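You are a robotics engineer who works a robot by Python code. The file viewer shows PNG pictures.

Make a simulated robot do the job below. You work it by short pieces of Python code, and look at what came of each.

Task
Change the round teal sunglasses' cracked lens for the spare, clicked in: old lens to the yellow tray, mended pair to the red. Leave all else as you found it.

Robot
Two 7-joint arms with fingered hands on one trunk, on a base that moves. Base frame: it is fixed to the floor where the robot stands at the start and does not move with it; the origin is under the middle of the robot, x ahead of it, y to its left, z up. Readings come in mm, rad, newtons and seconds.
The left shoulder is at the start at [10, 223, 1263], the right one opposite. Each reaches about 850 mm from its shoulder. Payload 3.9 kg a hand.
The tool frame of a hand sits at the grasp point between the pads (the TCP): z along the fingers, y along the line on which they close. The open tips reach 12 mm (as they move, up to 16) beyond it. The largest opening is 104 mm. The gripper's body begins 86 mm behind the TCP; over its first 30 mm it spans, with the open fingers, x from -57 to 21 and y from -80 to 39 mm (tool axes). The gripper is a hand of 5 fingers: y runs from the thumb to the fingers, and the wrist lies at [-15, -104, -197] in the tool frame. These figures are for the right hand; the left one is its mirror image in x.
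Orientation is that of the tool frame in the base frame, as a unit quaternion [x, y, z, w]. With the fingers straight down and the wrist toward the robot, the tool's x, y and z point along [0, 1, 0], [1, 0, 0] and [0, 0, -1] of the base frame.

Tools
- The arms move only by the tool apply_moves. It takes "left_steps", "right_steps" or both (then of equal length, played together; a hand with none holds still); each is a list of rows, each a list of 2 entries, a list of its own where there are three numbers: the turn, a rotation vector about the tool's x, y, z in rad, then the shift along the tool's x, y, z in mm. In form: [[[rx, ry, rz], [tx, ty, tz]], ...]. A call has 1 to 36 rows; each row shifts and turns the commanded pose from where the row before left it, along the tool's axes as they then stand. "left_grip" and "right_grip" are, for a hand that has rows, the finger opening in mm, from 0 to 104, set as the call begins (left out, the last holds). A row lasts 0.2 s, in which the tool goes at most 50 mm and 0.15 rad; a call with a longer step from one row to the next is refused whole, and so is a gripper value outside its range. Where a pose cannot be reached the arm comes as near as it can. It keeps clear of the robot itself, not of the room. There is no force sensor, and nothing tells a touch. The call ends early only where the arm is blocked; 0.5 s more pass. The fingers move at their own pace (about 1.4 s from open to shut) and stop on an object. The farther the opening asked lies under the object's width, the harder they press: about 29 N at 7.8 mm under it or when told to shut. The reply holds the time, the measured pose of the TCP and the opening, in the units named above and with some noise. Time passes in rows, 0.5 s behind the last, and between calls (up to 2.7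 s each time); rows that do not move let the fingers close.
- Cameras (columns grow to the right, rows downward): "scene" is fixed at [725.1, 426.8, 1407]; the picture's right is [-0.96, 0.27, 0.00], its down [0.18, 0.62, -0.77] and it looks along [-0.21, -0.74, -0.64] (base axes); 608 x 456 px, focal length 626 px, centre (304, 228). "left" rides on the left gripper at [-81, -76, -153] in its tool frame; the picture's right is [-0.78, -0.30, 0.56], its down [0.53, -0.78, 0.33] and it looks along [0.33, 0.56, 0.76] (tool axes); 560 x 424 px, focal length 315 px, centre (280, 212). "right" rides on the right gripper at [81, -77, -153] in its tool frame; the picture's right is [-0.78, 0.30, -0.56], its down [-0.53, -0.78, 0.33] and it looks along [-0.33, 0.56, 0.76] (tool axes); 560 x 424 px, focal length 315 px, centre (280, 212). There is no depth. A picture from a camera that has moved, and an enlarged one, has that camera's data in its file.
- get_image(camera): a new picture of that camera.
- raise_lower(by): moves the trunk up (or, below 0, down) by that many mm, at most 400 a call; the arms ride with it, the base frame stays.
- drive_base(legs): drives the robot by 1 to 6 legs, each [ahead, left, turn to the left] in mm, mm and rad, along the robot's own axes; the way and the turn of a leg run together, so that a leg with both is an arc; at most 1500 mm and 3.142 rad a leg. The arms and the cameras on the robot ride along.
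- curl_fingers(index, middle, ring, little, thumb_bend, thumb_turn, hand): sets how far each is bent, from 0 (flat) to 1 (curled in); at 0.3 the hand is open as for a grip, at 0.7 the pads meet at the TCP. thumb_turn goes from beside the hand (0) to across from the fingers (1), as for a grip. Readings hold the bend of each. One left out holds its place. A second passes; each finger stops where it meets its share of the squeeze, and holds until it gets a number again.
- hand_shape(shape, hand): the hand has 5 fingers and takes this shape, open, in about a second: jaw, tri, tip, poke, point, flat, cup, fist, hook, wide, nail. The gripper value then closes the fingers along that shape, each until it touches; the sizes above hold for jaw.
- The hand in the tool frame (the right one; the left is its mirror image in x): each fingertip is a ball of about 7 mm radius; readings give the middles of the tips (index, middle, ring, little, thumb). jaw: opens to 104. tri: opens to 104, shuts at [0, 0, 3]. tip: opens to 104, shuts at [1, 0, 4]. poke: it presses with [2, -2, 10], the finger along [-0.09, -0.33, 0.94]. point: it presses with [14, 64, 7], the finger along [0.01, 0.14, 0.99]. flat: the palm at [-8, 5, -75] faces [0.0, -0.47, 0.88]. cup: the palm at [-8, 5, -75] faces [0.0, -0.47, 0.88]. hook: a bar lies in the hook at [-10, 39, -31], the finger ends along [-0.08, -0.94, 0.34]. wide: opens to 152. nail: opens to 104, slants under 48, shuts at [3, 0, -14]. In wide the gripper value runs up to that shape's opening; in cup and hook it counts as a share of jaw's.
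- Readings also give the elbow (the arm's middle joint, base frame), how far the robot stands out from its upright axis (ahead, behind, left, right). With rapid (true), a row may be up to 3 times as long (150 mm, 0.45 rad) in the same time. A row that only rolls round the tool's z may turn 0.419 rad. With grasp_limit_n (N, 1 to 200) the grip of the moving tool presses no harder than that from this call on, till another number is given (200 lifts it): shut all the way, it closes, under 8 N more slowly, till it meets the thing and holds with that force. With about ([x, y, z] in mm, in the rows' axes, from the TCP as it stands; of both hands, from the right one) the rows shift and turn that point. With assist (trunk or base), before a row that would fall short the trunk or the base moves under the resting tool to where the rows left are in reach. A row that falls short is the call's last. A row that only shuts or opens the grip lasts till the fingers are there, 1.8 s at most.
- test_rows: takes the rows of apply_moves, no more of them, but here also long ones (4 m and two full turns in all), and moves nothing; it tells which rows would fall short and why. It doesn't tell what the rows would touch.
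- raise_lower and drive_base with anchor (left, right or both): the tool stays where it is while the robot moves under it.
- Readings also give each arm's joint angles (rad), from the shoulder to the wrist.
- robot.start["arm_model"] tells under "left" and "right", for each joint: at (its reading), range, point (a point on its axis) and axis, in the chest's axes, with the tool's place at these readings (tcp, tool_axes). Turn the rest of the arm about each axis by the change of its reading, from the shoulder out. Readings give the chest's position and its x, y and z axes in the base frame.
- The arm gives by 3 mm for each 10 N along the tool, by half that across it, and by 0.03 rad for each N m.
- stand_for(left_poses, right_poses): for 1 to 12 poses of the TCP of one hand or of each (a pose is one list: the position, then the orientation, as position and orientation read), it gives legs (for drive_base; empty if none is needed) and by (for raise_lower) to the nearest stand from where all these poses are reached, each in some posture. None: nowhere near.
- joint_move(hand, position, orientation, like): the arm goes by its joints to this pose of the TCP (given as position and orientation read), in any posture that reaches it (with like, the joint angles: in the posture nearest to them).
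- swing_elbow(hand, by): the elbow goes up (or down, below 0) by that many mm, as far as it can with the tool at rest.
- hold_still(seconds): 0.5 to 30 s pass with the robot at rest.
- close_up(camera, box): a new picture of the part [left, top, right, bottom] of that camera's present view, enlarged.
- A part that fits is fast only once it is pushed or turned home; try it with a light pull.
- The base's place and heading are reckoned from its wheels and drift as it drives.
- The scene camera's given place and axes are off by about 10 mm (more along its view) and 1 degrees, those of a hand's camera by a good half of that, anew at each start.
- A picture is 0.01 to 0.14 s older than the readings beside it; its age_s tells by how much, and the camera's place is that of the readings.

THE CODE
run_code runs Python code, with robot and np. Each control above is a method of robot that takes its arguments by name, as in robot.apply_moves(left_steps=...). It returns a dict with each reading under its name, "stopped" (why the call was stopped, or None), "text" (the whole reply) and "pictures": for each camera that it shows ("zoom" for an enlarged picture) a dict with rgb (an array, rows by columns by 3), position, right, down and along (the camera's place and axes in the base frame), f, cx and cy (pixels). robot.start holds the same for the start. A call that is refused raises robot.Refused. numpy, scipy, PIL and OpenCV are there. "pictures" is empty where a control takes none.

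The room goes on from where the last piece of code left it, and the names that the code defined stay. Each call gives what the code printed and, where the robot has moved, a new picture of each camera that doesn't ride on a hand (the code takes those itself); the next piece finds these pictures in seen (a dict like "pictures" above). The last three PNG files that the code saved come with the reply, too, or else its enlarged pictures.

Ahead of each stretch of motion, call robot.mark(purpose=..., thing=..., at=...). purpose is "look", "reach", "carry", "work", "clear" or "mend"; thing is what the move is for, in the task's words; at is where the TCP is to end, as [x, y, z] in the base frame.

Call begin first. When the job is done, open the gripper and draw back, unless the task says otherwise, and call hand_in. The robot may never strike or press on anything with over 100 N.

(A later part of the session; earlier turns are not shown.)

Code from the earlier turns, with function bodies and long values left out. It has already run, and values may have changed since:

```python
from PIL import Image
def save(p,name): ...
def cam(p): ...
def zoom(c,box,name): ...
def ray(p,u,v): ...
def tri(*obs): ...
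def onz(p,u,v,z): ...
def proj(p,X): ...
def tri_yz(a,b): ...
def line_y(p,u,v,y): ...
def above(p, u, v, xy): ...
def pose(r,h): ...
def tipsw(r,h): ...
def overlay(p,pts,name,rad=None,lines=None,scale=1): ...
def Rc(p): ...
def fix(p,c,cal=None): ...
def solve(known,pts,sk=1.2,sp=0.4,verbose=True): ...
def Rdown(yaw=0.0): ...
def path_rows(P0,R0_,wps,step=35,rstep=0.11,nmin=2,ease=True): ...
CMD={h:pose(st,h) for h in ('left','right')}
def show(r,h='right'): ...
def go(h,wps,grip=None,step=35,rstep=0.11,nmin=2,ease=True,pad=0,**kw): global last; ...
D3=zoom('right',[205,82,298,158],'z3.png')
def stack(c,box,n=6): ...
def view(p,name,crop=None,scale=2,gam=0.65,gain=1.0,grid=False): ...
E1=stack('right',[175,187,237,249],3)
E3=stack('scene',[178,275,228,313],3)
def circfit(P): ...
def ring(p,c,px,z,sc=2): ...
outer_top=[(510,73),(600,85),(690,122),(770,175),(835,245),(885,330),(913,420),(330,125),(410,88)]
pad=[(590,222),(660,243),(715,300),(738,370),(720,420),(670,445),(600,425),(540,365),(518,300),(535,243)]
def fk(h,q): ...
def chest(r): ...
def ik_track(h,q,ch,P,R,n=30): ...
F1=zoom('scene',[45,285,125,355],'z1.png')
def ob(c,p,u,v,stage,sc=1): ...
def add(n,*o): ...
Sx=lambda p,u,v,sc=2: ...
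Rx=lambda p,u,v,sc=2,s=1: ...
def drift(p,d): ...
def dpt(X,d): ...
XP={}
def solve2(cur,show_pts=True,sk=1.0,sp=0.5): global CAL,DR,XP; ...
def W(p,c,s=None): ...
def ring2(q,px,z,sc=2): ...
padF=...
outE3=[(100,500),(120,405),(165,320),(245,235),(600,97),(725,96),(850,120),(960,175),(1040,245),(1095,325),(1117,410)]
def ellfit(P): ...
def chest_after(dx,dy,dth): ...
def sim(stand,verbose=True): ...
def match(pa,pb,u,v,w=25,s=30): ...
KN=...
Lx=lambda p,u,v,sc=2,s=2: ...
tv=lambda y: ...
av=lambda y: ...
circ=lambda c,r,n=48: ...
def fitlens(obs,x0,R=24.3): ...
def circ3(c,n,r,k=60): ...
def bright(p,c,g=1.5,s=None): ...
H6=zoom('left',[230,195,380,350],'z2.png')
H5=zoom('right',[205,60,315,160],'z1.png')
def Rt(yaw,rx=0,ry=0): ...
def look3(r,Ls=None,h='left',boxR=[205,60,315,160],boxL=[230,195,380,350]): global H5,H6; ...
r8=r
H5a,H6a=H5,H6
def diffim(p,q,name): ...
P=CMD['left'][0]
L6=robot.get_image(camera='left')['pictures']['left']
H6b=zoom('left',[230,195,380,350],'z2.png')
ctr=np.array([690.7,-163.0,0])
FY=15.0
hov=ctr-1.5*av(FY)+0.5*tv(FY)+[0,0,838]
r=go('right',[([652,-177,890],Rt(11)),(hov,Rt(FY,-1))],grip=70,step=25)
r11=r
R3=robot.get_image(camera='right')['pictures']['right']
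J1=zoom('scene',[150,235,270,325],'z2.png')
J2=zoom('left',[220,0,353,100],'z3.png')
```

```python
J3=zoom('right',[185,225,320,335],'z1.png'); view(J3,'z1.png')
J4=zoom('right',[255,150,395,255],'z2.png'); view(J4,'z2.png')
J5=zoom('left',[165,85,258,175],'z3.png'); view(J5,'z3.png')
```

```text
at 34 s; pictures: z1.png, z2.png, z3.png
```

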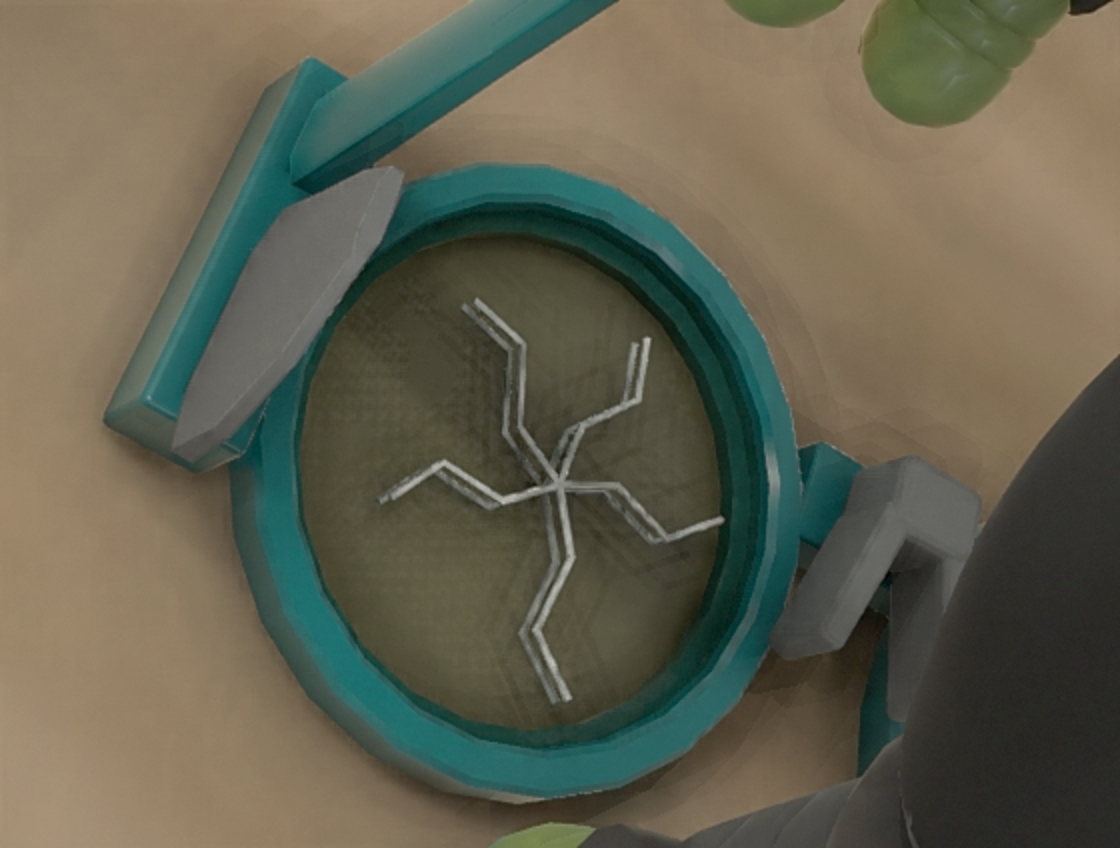

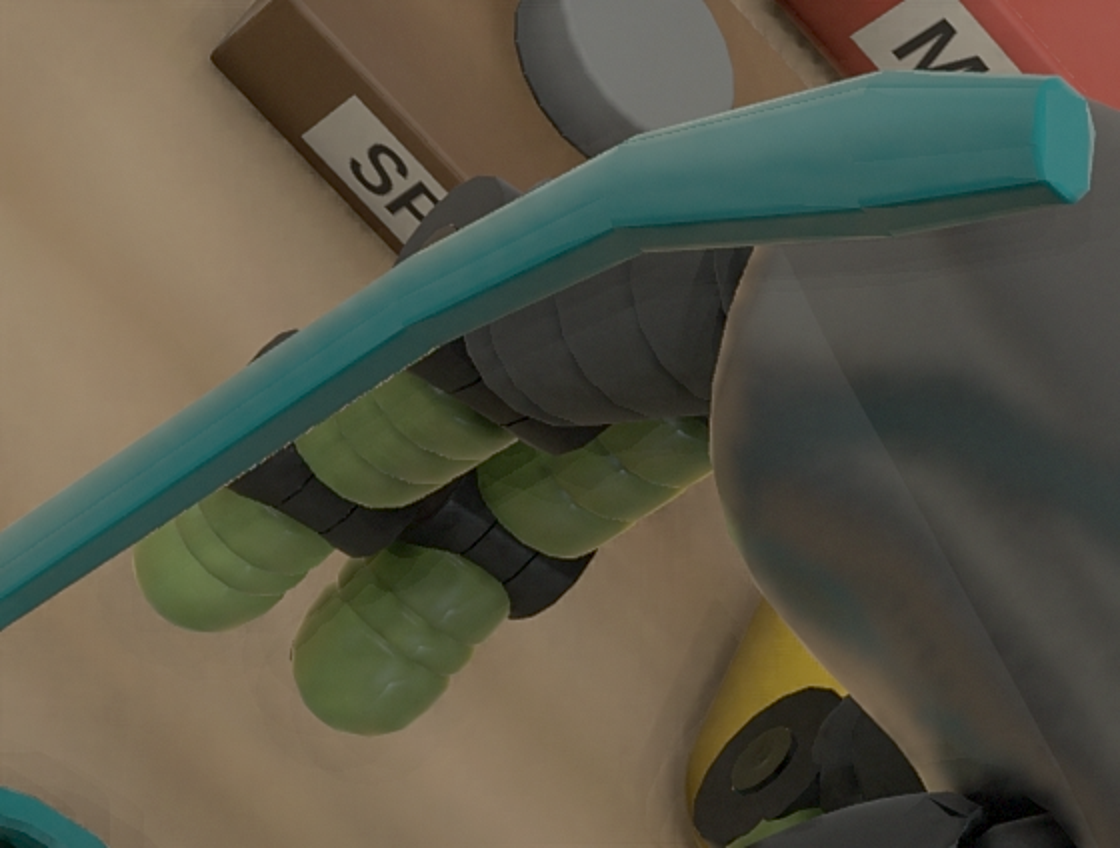

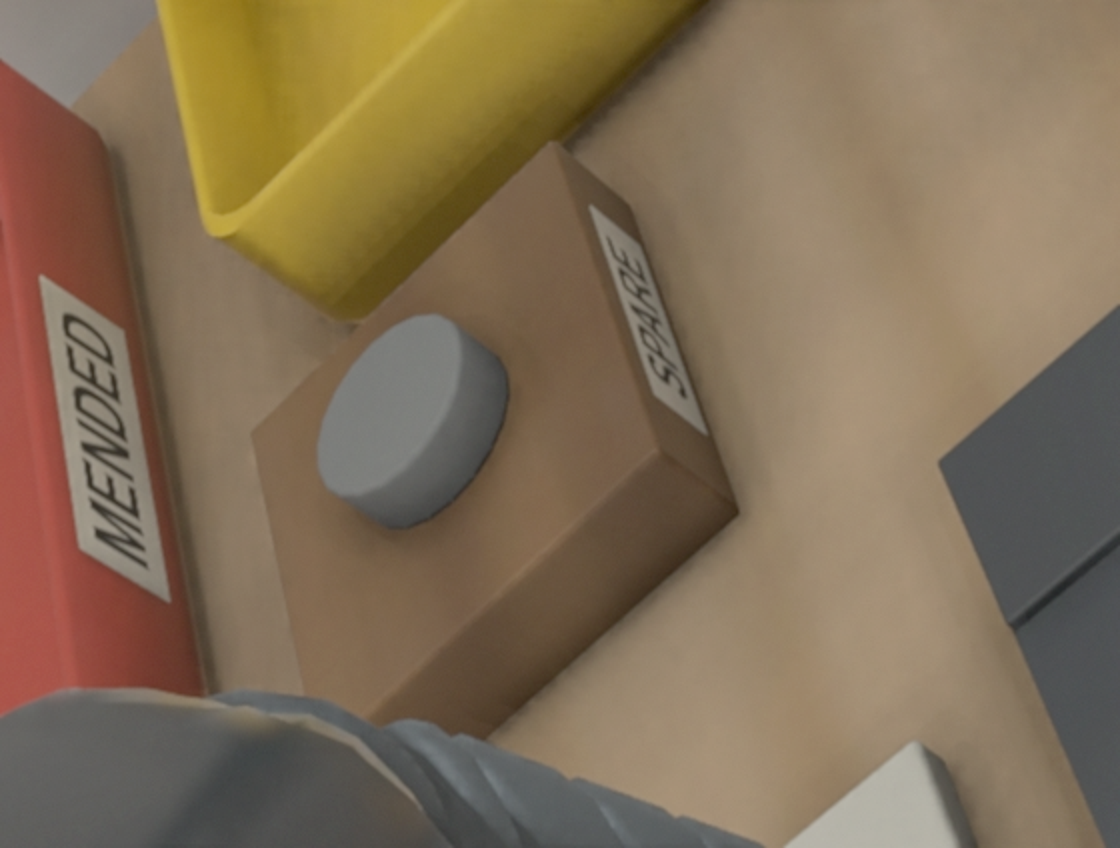

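```python
R2x=lambda p,u,v: Rx(p,u,v,s=2)
for n,uv in dict(crack=(558,484),cE1=(571,558),cE2=(536,630),cE3=(568,699),cD1=(502,501),cB2=(639,400),cB3=(647,338),cA3=(723,520),eL_top=(144,398),eL_bot=(103,420),eL_topt=(310,57)).items(): add(n,R2x(J3,*uv))
add('tipL',R2x(J4,1064,138)); add('b_nl0',R2x(J4,211,58))
for n,uv in dict(eL_top=(811,388),eL_bot=(852,447),eL_topt=(637,605),eR_topt=(217,333),cB3=(520,514)).items(): add(n,Lx(J2,*uv))
for n,uv in dict(b_nr=(556,142),b_nl=(660,450),b_nl0=(739,510),b_fr=(250,434),b_nr0=(631,206)).items(): add(n,Lx(J5,*uv))
add('box',R2x(R3,183,499),Lx(L6,722,83))
tr11=tipsw(r11,'right')
KN+=[('right',J4,207/2,558/2,2,tr11[0]),('right',J4,369/2,659/2,2,tr11[1]),('left',J2,318/2,543/2,2,tr11[0]),('left',J2,724/2,5/2,2,tr11[4]),('scene',J1,236/2,606/2,2,tr11[0]),('scene',J1,810/2,330/2,2,tr11[4])]
tl9=tipsw(r8,'left')
KN+=[('left',H6a,430/2,204/2,2,tl9[0]),('left',H6a,314/2,279/2,2,tl9[1]),('left',H6a,537/2,712/2,2,tl9[4])]
solve2(2,False)
for n in ('eL_top','eL_bot','eL_topt','eR_topt','b_nl','b_nl0','b_nr','b_nr0','b_fr','b_fl','contact','tipL','y_nl','y_fl','r_nl','r_nr'): print(n,XP[n].round(1))
outJ3=[(420,178),(480,163),(550,166),(620,188),(680,232),(730,295),(770,370),(793,445)]
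inJ3=[(430,215),(490,202),(560,207),(630,240),(690,295),(735,365),(762,450),(765,540),(745,620),(700,690),(630,735),(550,748),(460,730),(385,675),(330,600),(298,510),(298,410)]
for z in (805,806,807): print(z,circfit(ring2(W(J3,'right'),inJ3,z))[:2],circfit(ring2(W(E3,'scene'),outE3,z))[:2])
padJ5=[(317,455),(330,400),(365,350),(410,318),(445,318),(463,350),(455,405),(420,460),(375,492),(335,494)]
for z in (823,824,825): print(z,circfit(ring2(W(J5,'left'),padJ5,z))[:2],circfit(ring2(W(F1,'scene'),padF,z))[:2],circfit(ring2(W(D3,'right',1),pad,z))[:2])
```

```text
cost 77.3 n 208
scene [0.17 0.33 0.34] [-1.5  3.2 -9.6]
right [0.97 0.13 0.96] [ 4.2 -0.7 -7.8]
left [ 0.37 -0.35  0.39] [-0.3 -2.9 -1.1]
{0: array([-2.755,  4.061,  0.013]), 1: array([2.339, 5.454, 0.01 ]), 2: array([0., 0., 0.])}
known res [-0.3  0.9  0.3 -0.1 -0.5 -0.8  0.4  0.5  0.4  0.2 -0.2 -0.1  0.9  0.6
  0.6  1.1  1.4 -0.1  0.2 -0.4  0.7  0.5 -1.6  0.  -0.5 -0.4  0.6 -1.
  0.9  0.   0.3  0.1 -0.2 -0.2 -0.3  0.6 -0.2  0.9 -0.2 -0.7 -0.4 -0.4
 -0.3  0.3 -0.1 -0.9 -0.9  0.1 -0.9  0.1 -0.6 -1.  -0.1 -0.3 -1.1  0.5]
eL_top [ 668.8 -130.3  810.5]
eL_bot [ 669.  -129.9  801. ]
eL_topt [ 701.6 -121.5  810.4]
eR_topt [ 735.3 -250.5  810.6]
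b_nl [ 809.  -117.1  816.1]
b_nl0 [ 808.7 -116.9  801.7]
b_nr [ 811.1 -187.8  816.1]
b_nr0 [ 811.  -187.5  801.5]
b_fr [ 874.2 -185.8  816. ]
b_fl [ 871.7 -114.7  816.4]
contact [ 835.1 -147.9  825.3]
tipL [ 679.3 -133.5  947.2]
y_nl [ 778.7 -212.4  830.1]
y_fl [ 863.9 -213.7  827.2]
r_nl [ 904.  -109.9  828.9]
r_nr [ 909.1 -315.   829.9]
805 (array([ 692.06, -162.11]), np.float64(24.22)) (array([ 691.2 , -163.64]), np.float64(28.01))
806 (array([ 691.53, -161.81]), np.float64(24.09)) (array([ 691.24, -162.64]), np.float64(27.96))
807 (array([ 691.01, -161.51]), np.float64(23.97)) (array([ 691.29, -161.65]), np.float64(27.92))
823 (array([ 843.07, -154.61]), np.float64(14.47)) (array([ 841.88, -153.36]), np.float64(14.14)) (array([ 844.02, -151.61]), np.float64(14.24))
824 (array([ 842.26, -152.9 ]), np.float64(14.4)) (array([ 841.67, -152.35]), np.float64(14.11)) (array([ 842.85, -151.47]), np.float64(14.18))
825 (array([ 841.45, -151.18]), np.float64(14.32)) (array([ 841.46, -151.34]), np.float64(14.09)) (array([ 841.68, -151.33]), np.float64(14.13))
at 34 s; pictures: none, as the robot has not moved
```

```python
ctr=np.array([691.3,-161.8,0])
want=ctr-1.0*av(FY)+0.8*tv(FY)+[0,0,811.8]
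off=pose(r11,'right')[0]-CMD['right'][0]
robot.mark(purpose='reach',thing='round teal sunglasses',at=want.round(0).tolist())
r=go('right',[(want-off,Rt(FY,-1))],grip=63,step=9); r12=r
print(want,r['right_fingertips'],tipsw(r,'right')[[0,1,4]].round(1))
def lookR(r,Ls=None,boxS=[160,250,260,335],boxR=[190,195,330,345],boxL=[235,10,335,95],h='right'):
    global K1,K2,K3
    K1=zoom('right',boxR,'z1.png'); K2=zoom('scene',boxS,'z2.png'); K3=zoom('left',boxL,'z3.png')
    T=tipsw(r,h)[[0,1,4]]
    overlay(bright(K1,'right',1.3),T,'z1.png',7,lines=Ls,scale=2); overlay(bright(K2,'scene',1.4),T,'z2.png',7,lines=Ls,scale=2); overlay(bright(K3,'left',1.2),T,'z3.png',7,lines=Ls,scale=2)
lookR(r,[circ(ctr+[0,0,806.8],27.6)])
```

```text
t 35.1 stopped None right [ 691.1 -161.7  812.4] rot [ 0.08 -0.89 15.11] open 64.9 elbow [295.5, -211.5, 949.2] q [-0.089, 0.295, -0.281, 2.019, 0.407, -1.19, -0.223]
 err [-0.3  2.  -0.4] 4 rows
[ 692.33155971 -162.55887059  811.8       ] [[8.9, 38.1, 4.0], [-9.4, 38.2, 3.9], [-25.2, -7.3, -55.3], [-36.2, -7.8, -62.2], [0.3, -38.9, 3.1]] [[ 725.6 -143.2  809. ]
 [ 730.5 -160.8  809.1]
 [ 653.5 -171.5  808.7]]
at 35 s; pictures: scene, z1.png, z2.png, z3.png
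```

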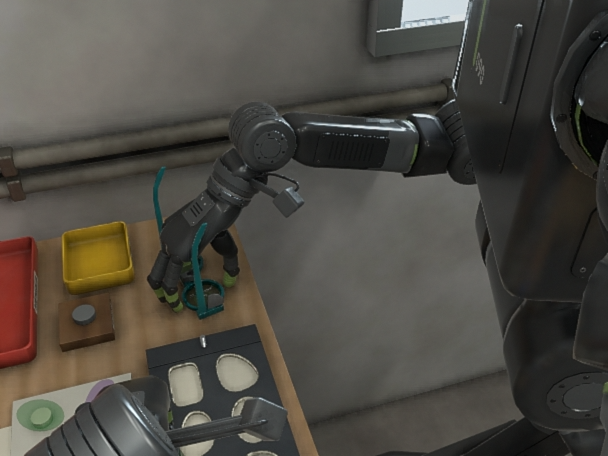

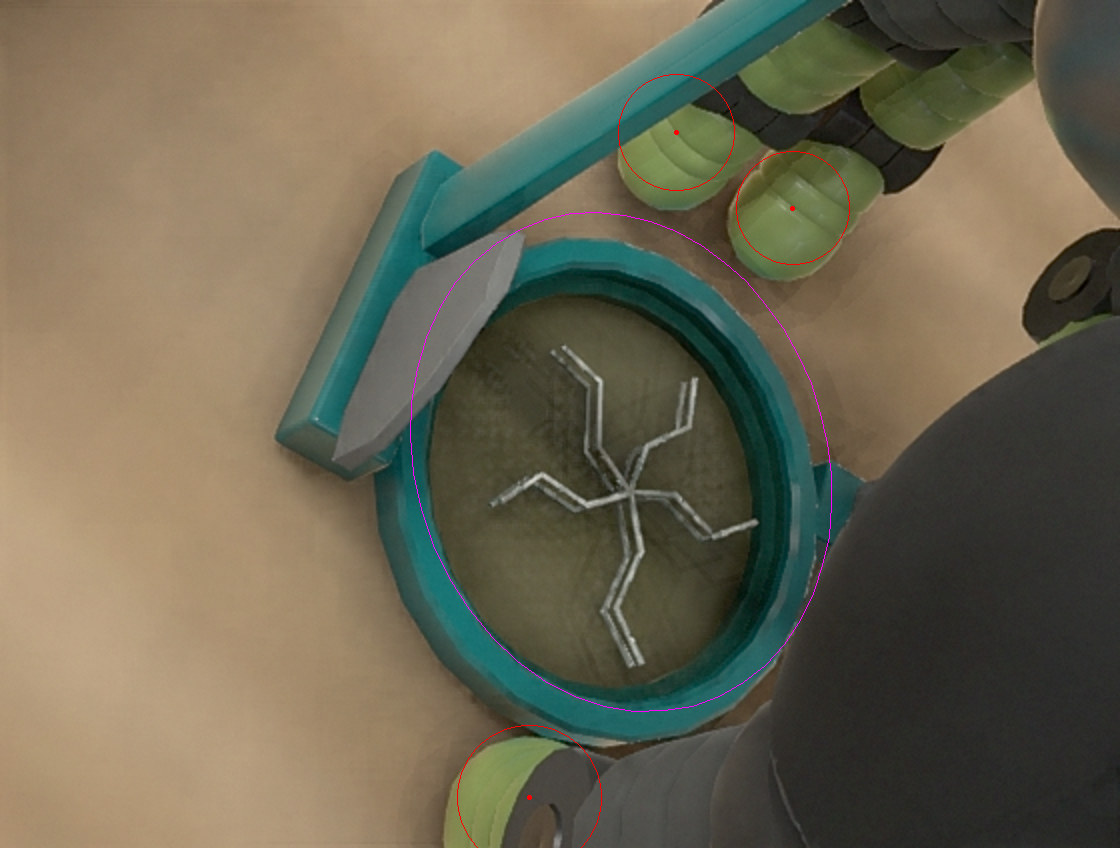

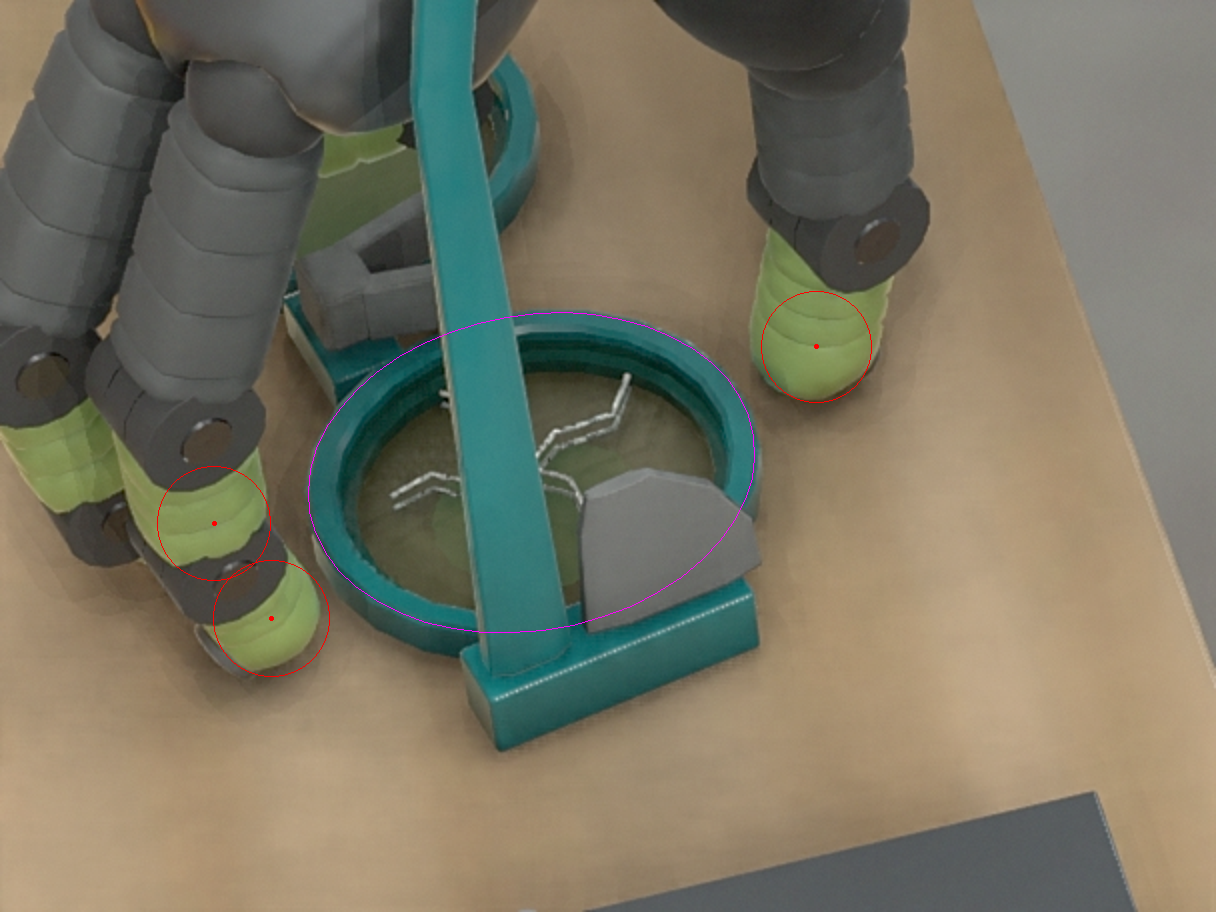

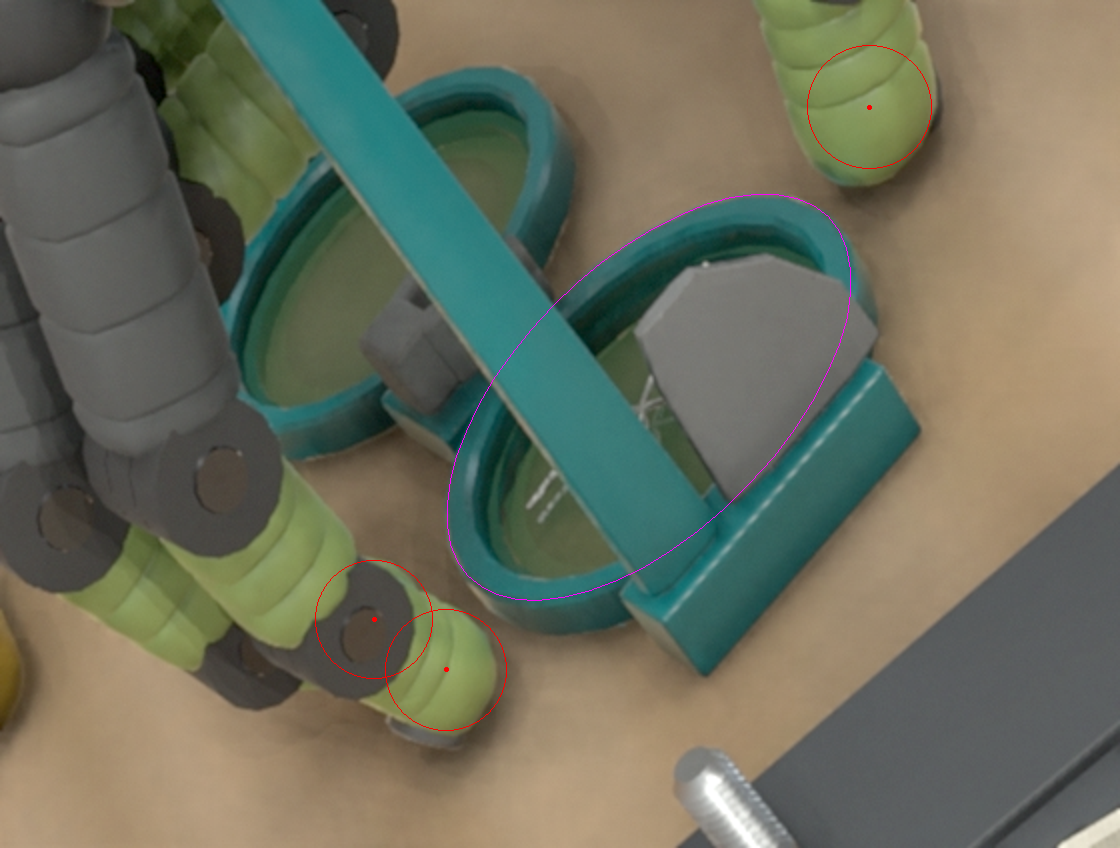

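```python
r=robot.apply_moves(right_steps=[[[0,0,0],[0,0,0]]]*5,right_grip=43,grasp_limit_n=16); last=r; r13=r; show(r); print(r['right_fingertips'],r['right_bend'],'left',r['left_opening'],r['left_fingertips'])
print(tipsw(r,'right')[[0,1,4]].round(1))
lookR(r,[circ(ctr+[0,0,806.8],27.6)])
```

```text
t 37.1 stopped None right [ 691.9 -162.3  815.1] rot [ 0.   -0.98 15.11] open 42.6 elbow [292.6, -212.9, 949.0] q [-0.087, 0.295, -0.281, 2.021, 0.407, -1.194, -0.222]
[[8.8, 26.4, 1.7], [-8.2, 29.0, 3.6], [-24.6, -5.9, -61.7], [-36.2, -7.2, -67.3], [-0.2, -28.1, 1.8]] [0.56, 0.53, 0.99, 1.0, 0.53, 1.0] left 40.5 [[-8.3, 28.9, 4.5], [8.9, 28.0, 4.5], [25.6, -7.7, -55.8], [36.3, -8.5, -61.2], [-0.4, -28.5, 2.9]]
[[ 715.1 -146.9  813.8]
 [ 722.1 -162.6  812. ]
 [ 664.9 -169.8  812.8]]
at 37 s; pictures: scene, z1.png, z2.png, z3.png
```

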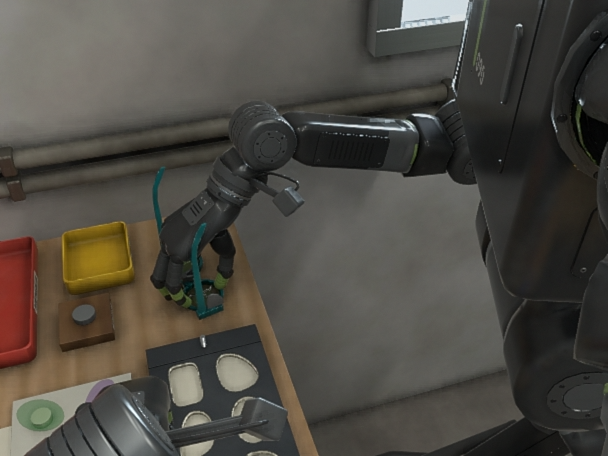

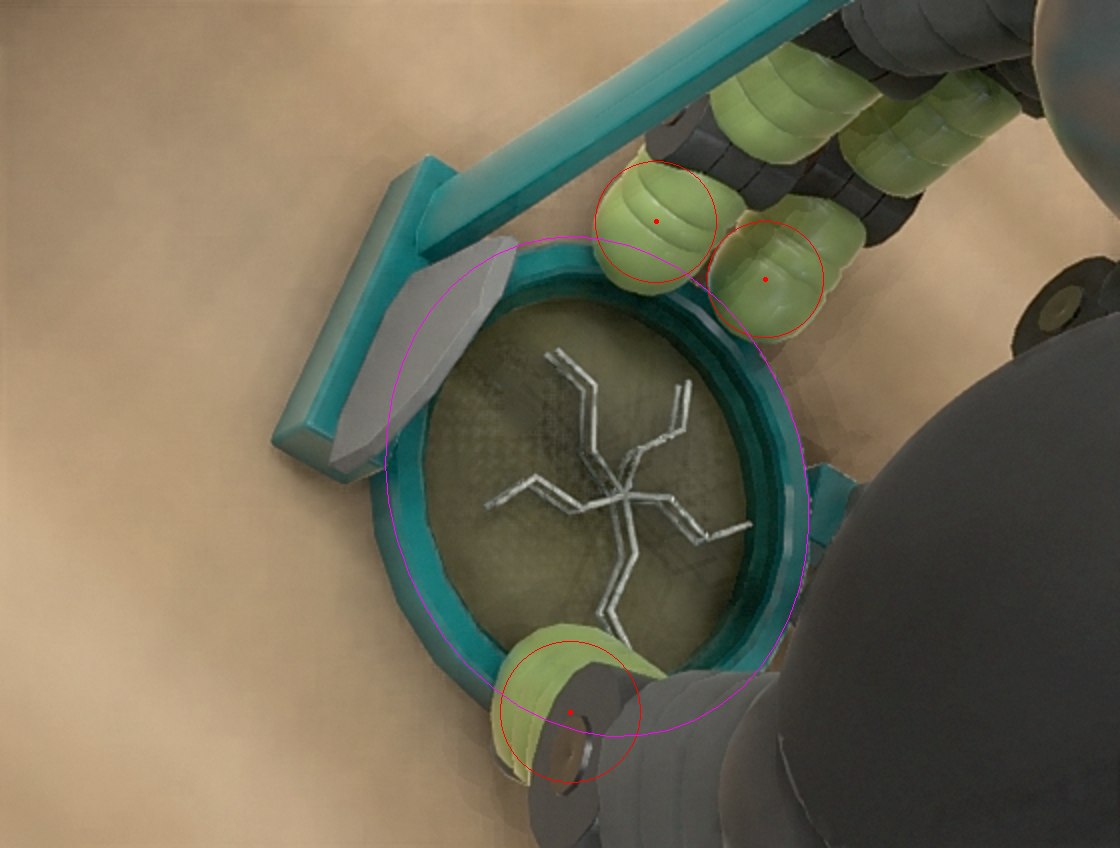

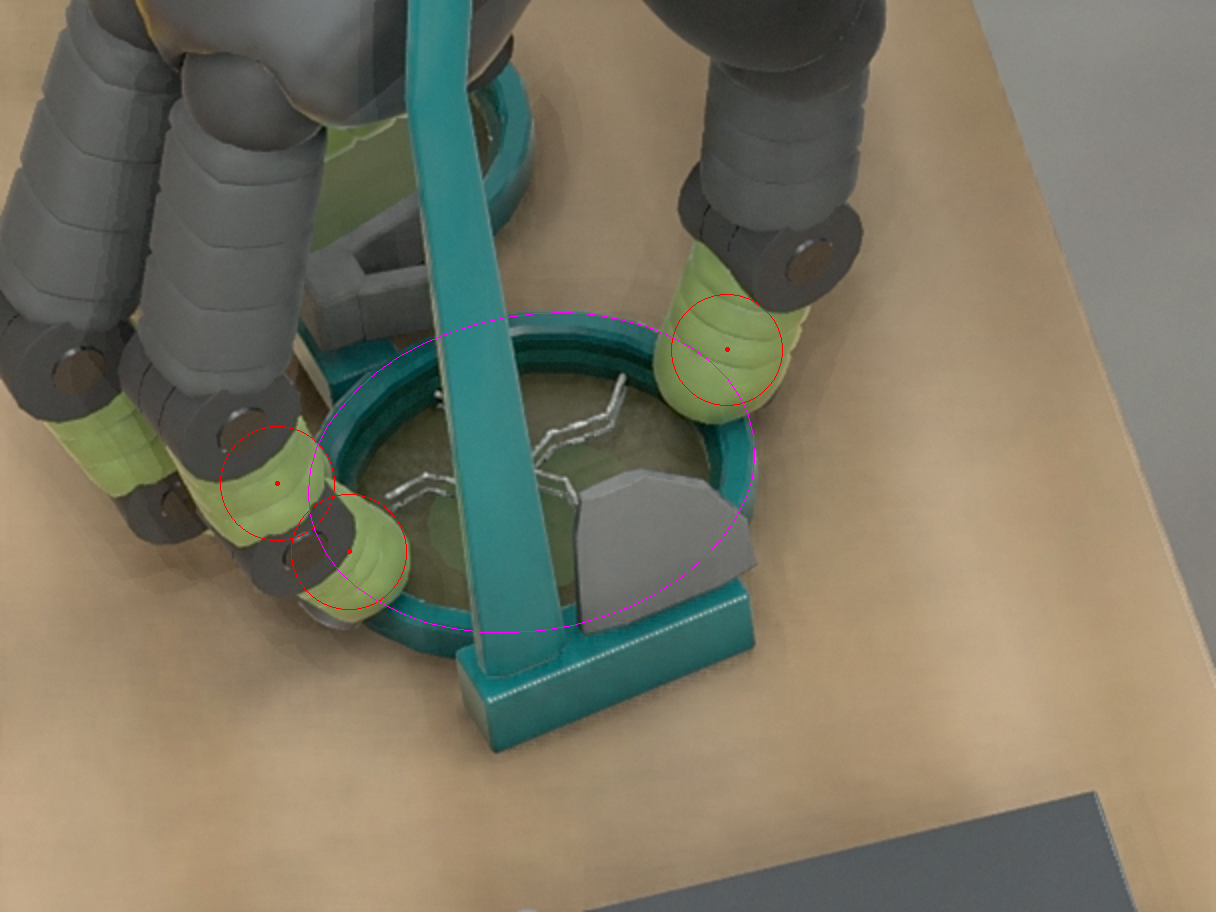

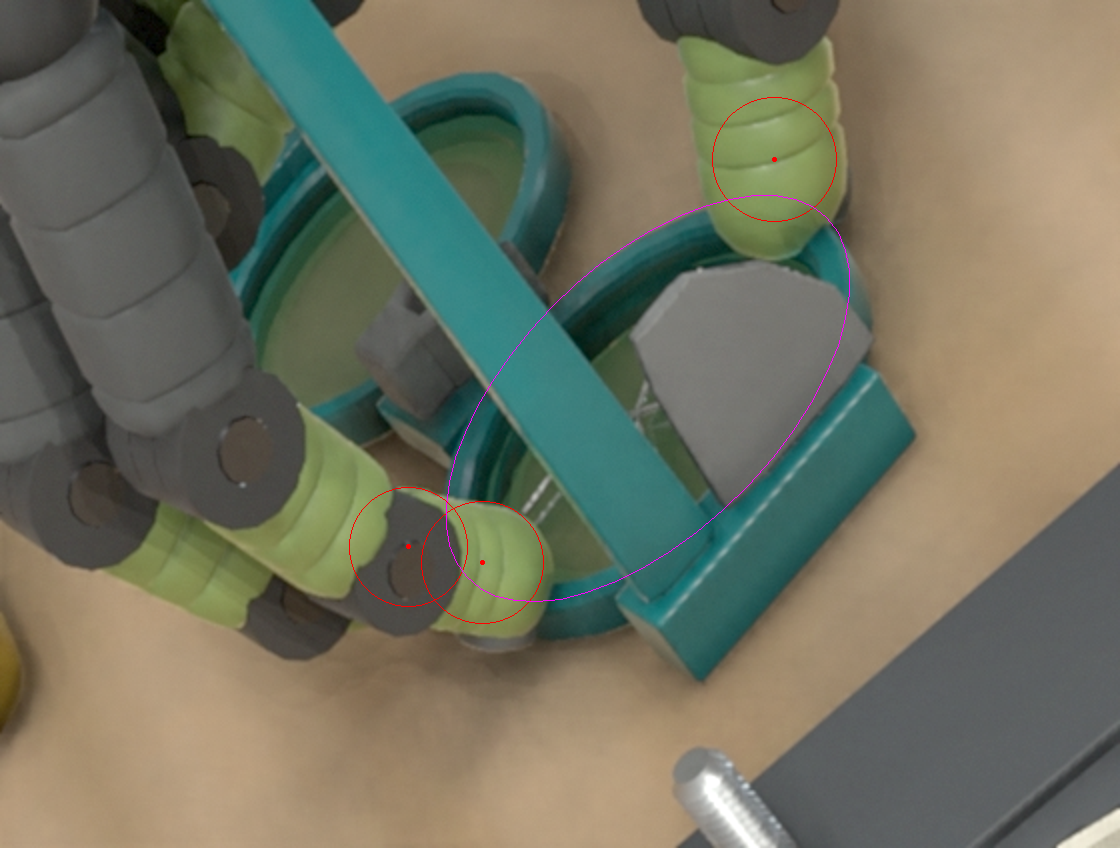

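```python
print(r['text'])
L7=robot.get_image(camera='left')['pictures']['left']; view(L7,'z1.png',gam=0.8)
H6c=zoom('left',[230,195,380,350],'z2.png'); view(H6c,'z2.png')
```

```text
t: 37.1
left_position: [764.3, 109.5, 869.8]
left_orientation: [1.0, 0.003, -0.003, 0.008]
left_opening: 40.5
left_shape: tri
left_bend: [0.54, 0.54, 0.95, 0.96, 0.55, 1.0]
left_fingertips: [[-8.3, 28.9, 4.5], [8.9, 28.0, 4.5], [25.6, -7.7, -55.8], [36.3, -8.5, -61.2], [-0.4, -28.5, 2.9]]
left_joint angles: [0.346, 0.88, -0.745, 2.039, 1.157, -1.023, -0.471]
left_elbow: [649.6, 487.6, 1061.7]
right_position: [691.9, -162.3, 815.1]
right_orientation: [0.608, 0.794, 0.006, 0.006]
right_opening: 42.6
right_shape: tri
right_bend: [0.56, 0.53, 0.99, 1.0, 0.53, 1.0]
right_fingertips: [[8.8, 26.4, 1.7], [-8.2, 29.0, 3.6], [-24.6, -5.9, -61.7], [-36.2, -7.2, -67.3], [-0.2, -28.1, 1.8]]
right_joint angles: [-0.087, 0.295, -0.281, 2.021, 0.407, -1.194, -0.222]
right_elbow: [292.6, -212.9, 949.0]
right joints allow a turn about the tool's z of: [0.698, -3.665]
trunk travel left (down, up): [-377.0, 14.0]
robot x, y, heading: [396.2, 82.8, -0.338]
stands out: [420.0, 313.0, 547.0, 378.0]
chest position: [370.2, 92.4, 1263.2]
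chest axes: [[0.9423, -0.3348, -0.0007], [0.3348, 0.9423, -0.0007], [0.0009, 0.0004, 1.0]]
at 37 s; pictures: z1.png, z2.png
```

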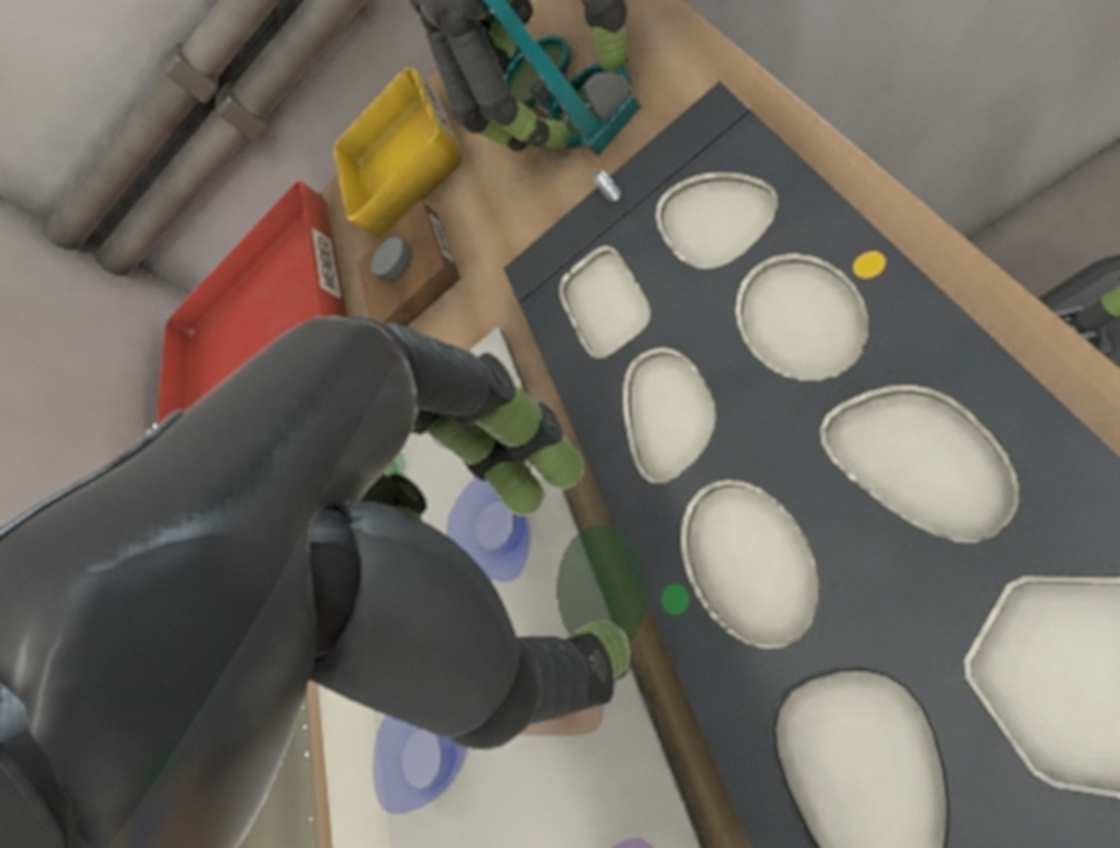

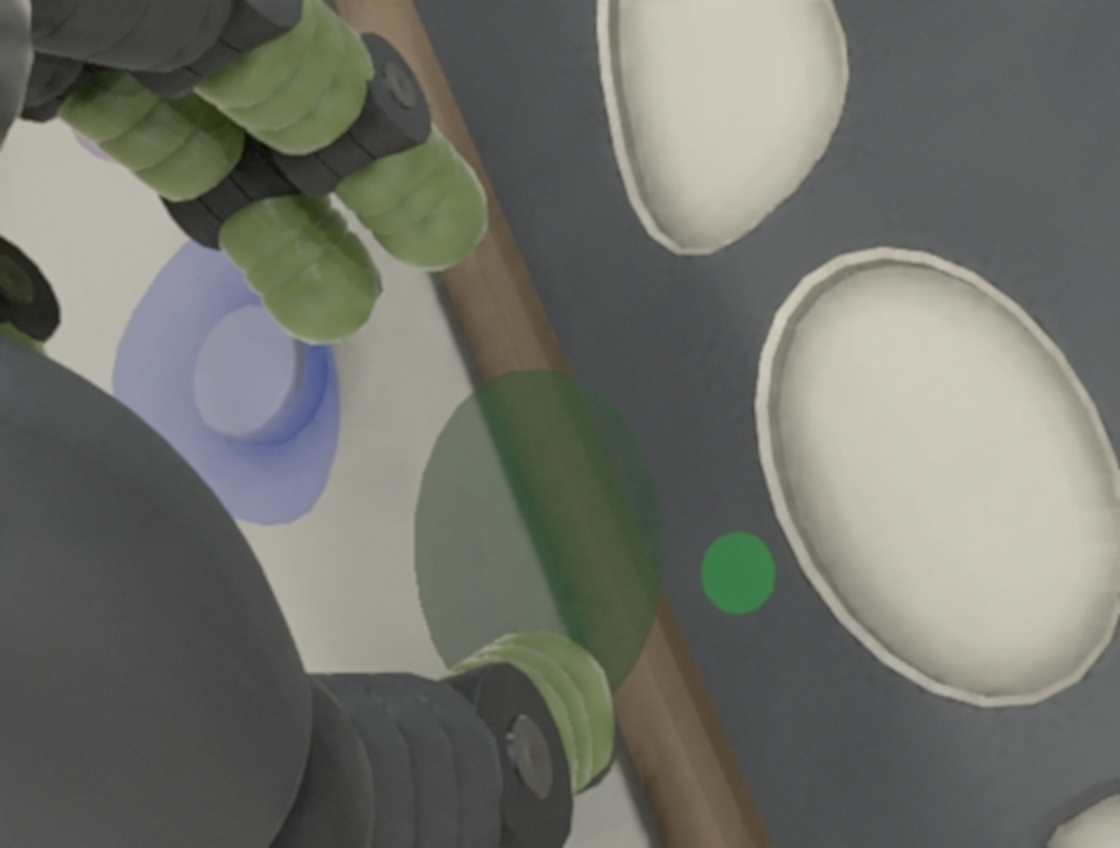

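```python
M1=zoom('left',[255,240,348,330],'z1.png'); view(M1,'z1.png')
M2=zoom('scene',[110,370,230,456],'z2.png'); view(M2,'z2.png',gain=1.4)
eM=[(415,540),(424,480),(447,420),(480,385),(520,370),(570,374),(615,400),(645,445),(661,505),(661,580),(648,640),(620,690),(440,655),(420,600)]
print(fitlens([(W(H6c,'left'),eM)],[770,110,812,0.4,0]))
print('box top edge',onz(W(H6c,'left'),476/2,200/2,818.5),onz(W(H6c,'left'),770/2,846/2,818.5),'mat edge',onz(W(H6c,'left'),432/2,275/2,804),onz(W(H6c,'left'),652/2,846/2,804))
```

```text
(array([783.4, 101.7, 813.1]), array([0.267, 0.016, 0.964]), np.float64(15.5), np.float64(0.25))
box top edge [770.6  52.9 818.5] [764.4 150.3 818.5] mat edge [788.8  50.7 804. ] [785.7 141.9 804. ]
at 37 s; pictures: z1.png, z2.png
```

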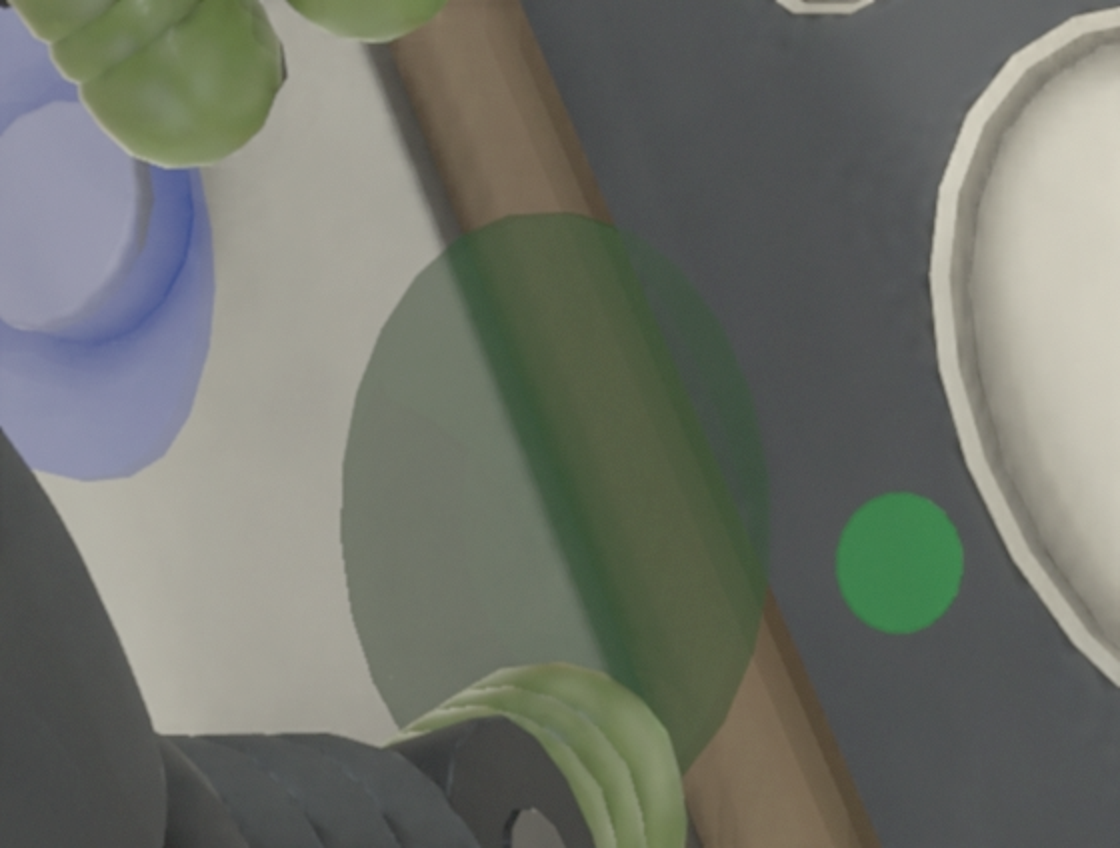

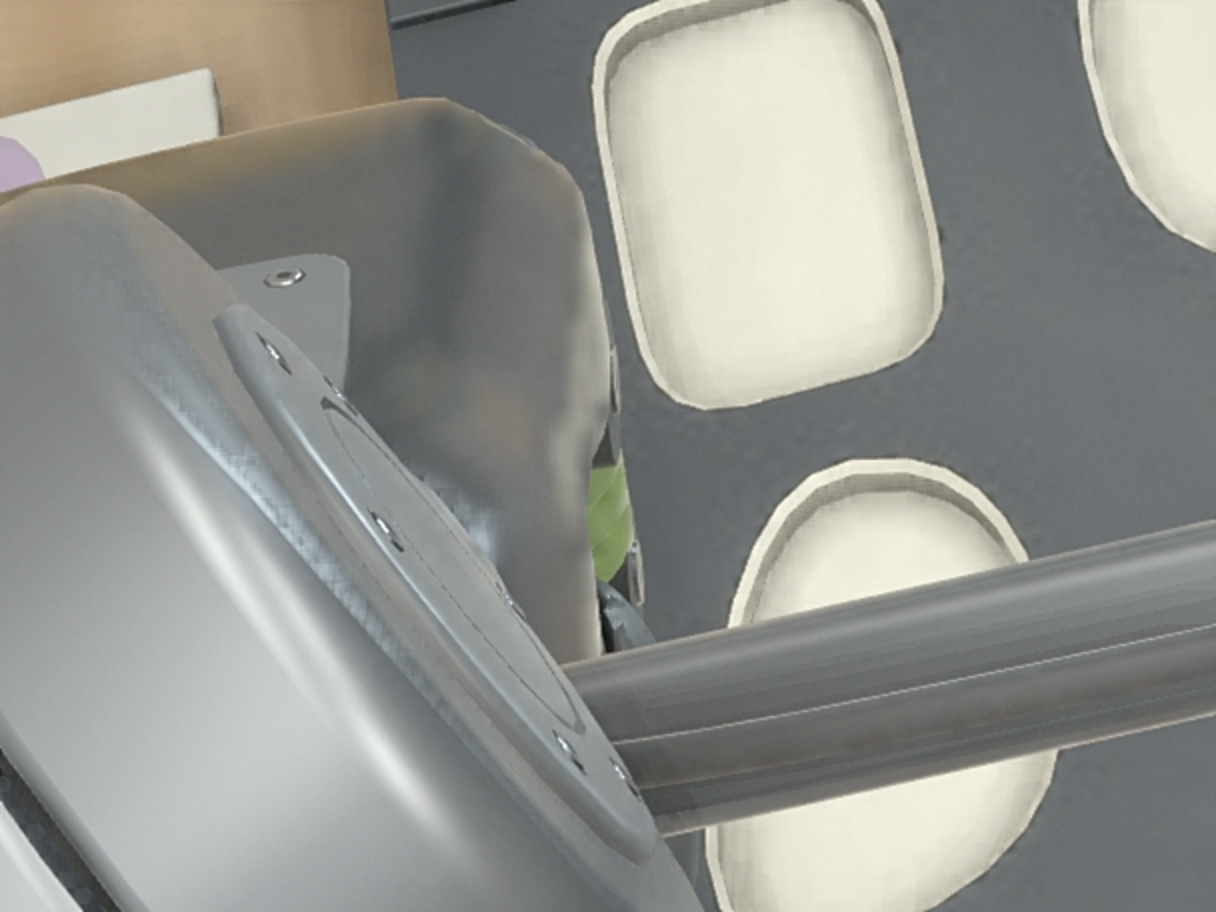

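```python
ctr=np.array([691.9,-161.5,0])
P0_,_=CMD['right']
# measured minus commanded, free of load, was about (0,1.5,-0.4)
want=ctr-0.8*av(FY)+0.8*tv(FY)+[0,0,810.8]; cmdP=want-np.array([0.1,1.5,-0.4])
robot.mark(purpose='mend',thing='round teal sunglasses',at=want.round(0).tolist())
up=np.array([cmdP[0],cmdP[1],817.0])
rows=path_rows(P0_,CMD['right'][1],[(up,Rt(FY,0))],nmin=2)+path_rows(up,Rt(FY,0),[(cmdP,Rt(FY,0))],nmin=3)
r=robot.apply_moves(right_steps=rows,right_grip=57); last=r; CMD['right']=(cmdP,Rt(FY,0)); show(r); print(r['right_fingertips'],tipsw(r,'right')[[0,1,4]].round(1))
r=robot.apply_moves(right_steps=[[[0,0,0],[0,0,0]]]*5,right_grip=47,grasp_limit_n=4); last=r; r14=r; show(r); print(r['right_fingertips'],r['right_bend'])
print(tipsw(r,'right')[[0,1,4]].round(1))
lookR(r,[circ(ctr+[0,0,806.8],27.6)])
```

```text
t 39.2 stopped None right [ 692.9 -161.4  812. ] rot [-0.24 -0.08 14.95] open 56.6 elbow [297.1, -213.9, 947.8] q [-0.077, 0.291, -0.288, 2.009, 0.398, -1.204, -0.218]
[[8.2, 34.8, 3.3], [-8.5, 34.8, 4.3], [-24.5, -6.7, -54.7], [-37.2, -7.8, -62.2], [0.0, -35.9, 3.3]] [[ 724.4 -144.5  808.7]
 [ 728.7 -160.6  807.8]
 [ 658.2 -170.7  808.7]]
t 41.0 stopped None right [ 693.4 -160.8  813.2] rot [-0.16 -0.16 14.95] open 45.9 elbow [297.1, -213.9, 947.8] q [-0.075, 0.291, -0.288, 2.011, 0.398, -1.206, -0.218]
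[[8.7, 30.2, 4.0], [-9.0, 30.3, 3.6], [-25.0, -7.5, -59.0], [-35.5, -8.0, -63.5], [0.4, -30.0, 2.3]] [0.53, 0.53, 0.97, 0.98, 0.52, 1.0]
[[ 720.3 -144.6  809.2]
 [ 725.  -161.7  809.7]
 [ 664.3 -168.2  810.8]]
at 41 s; pictures: scene, z1.png, z2.png, z3.png
```

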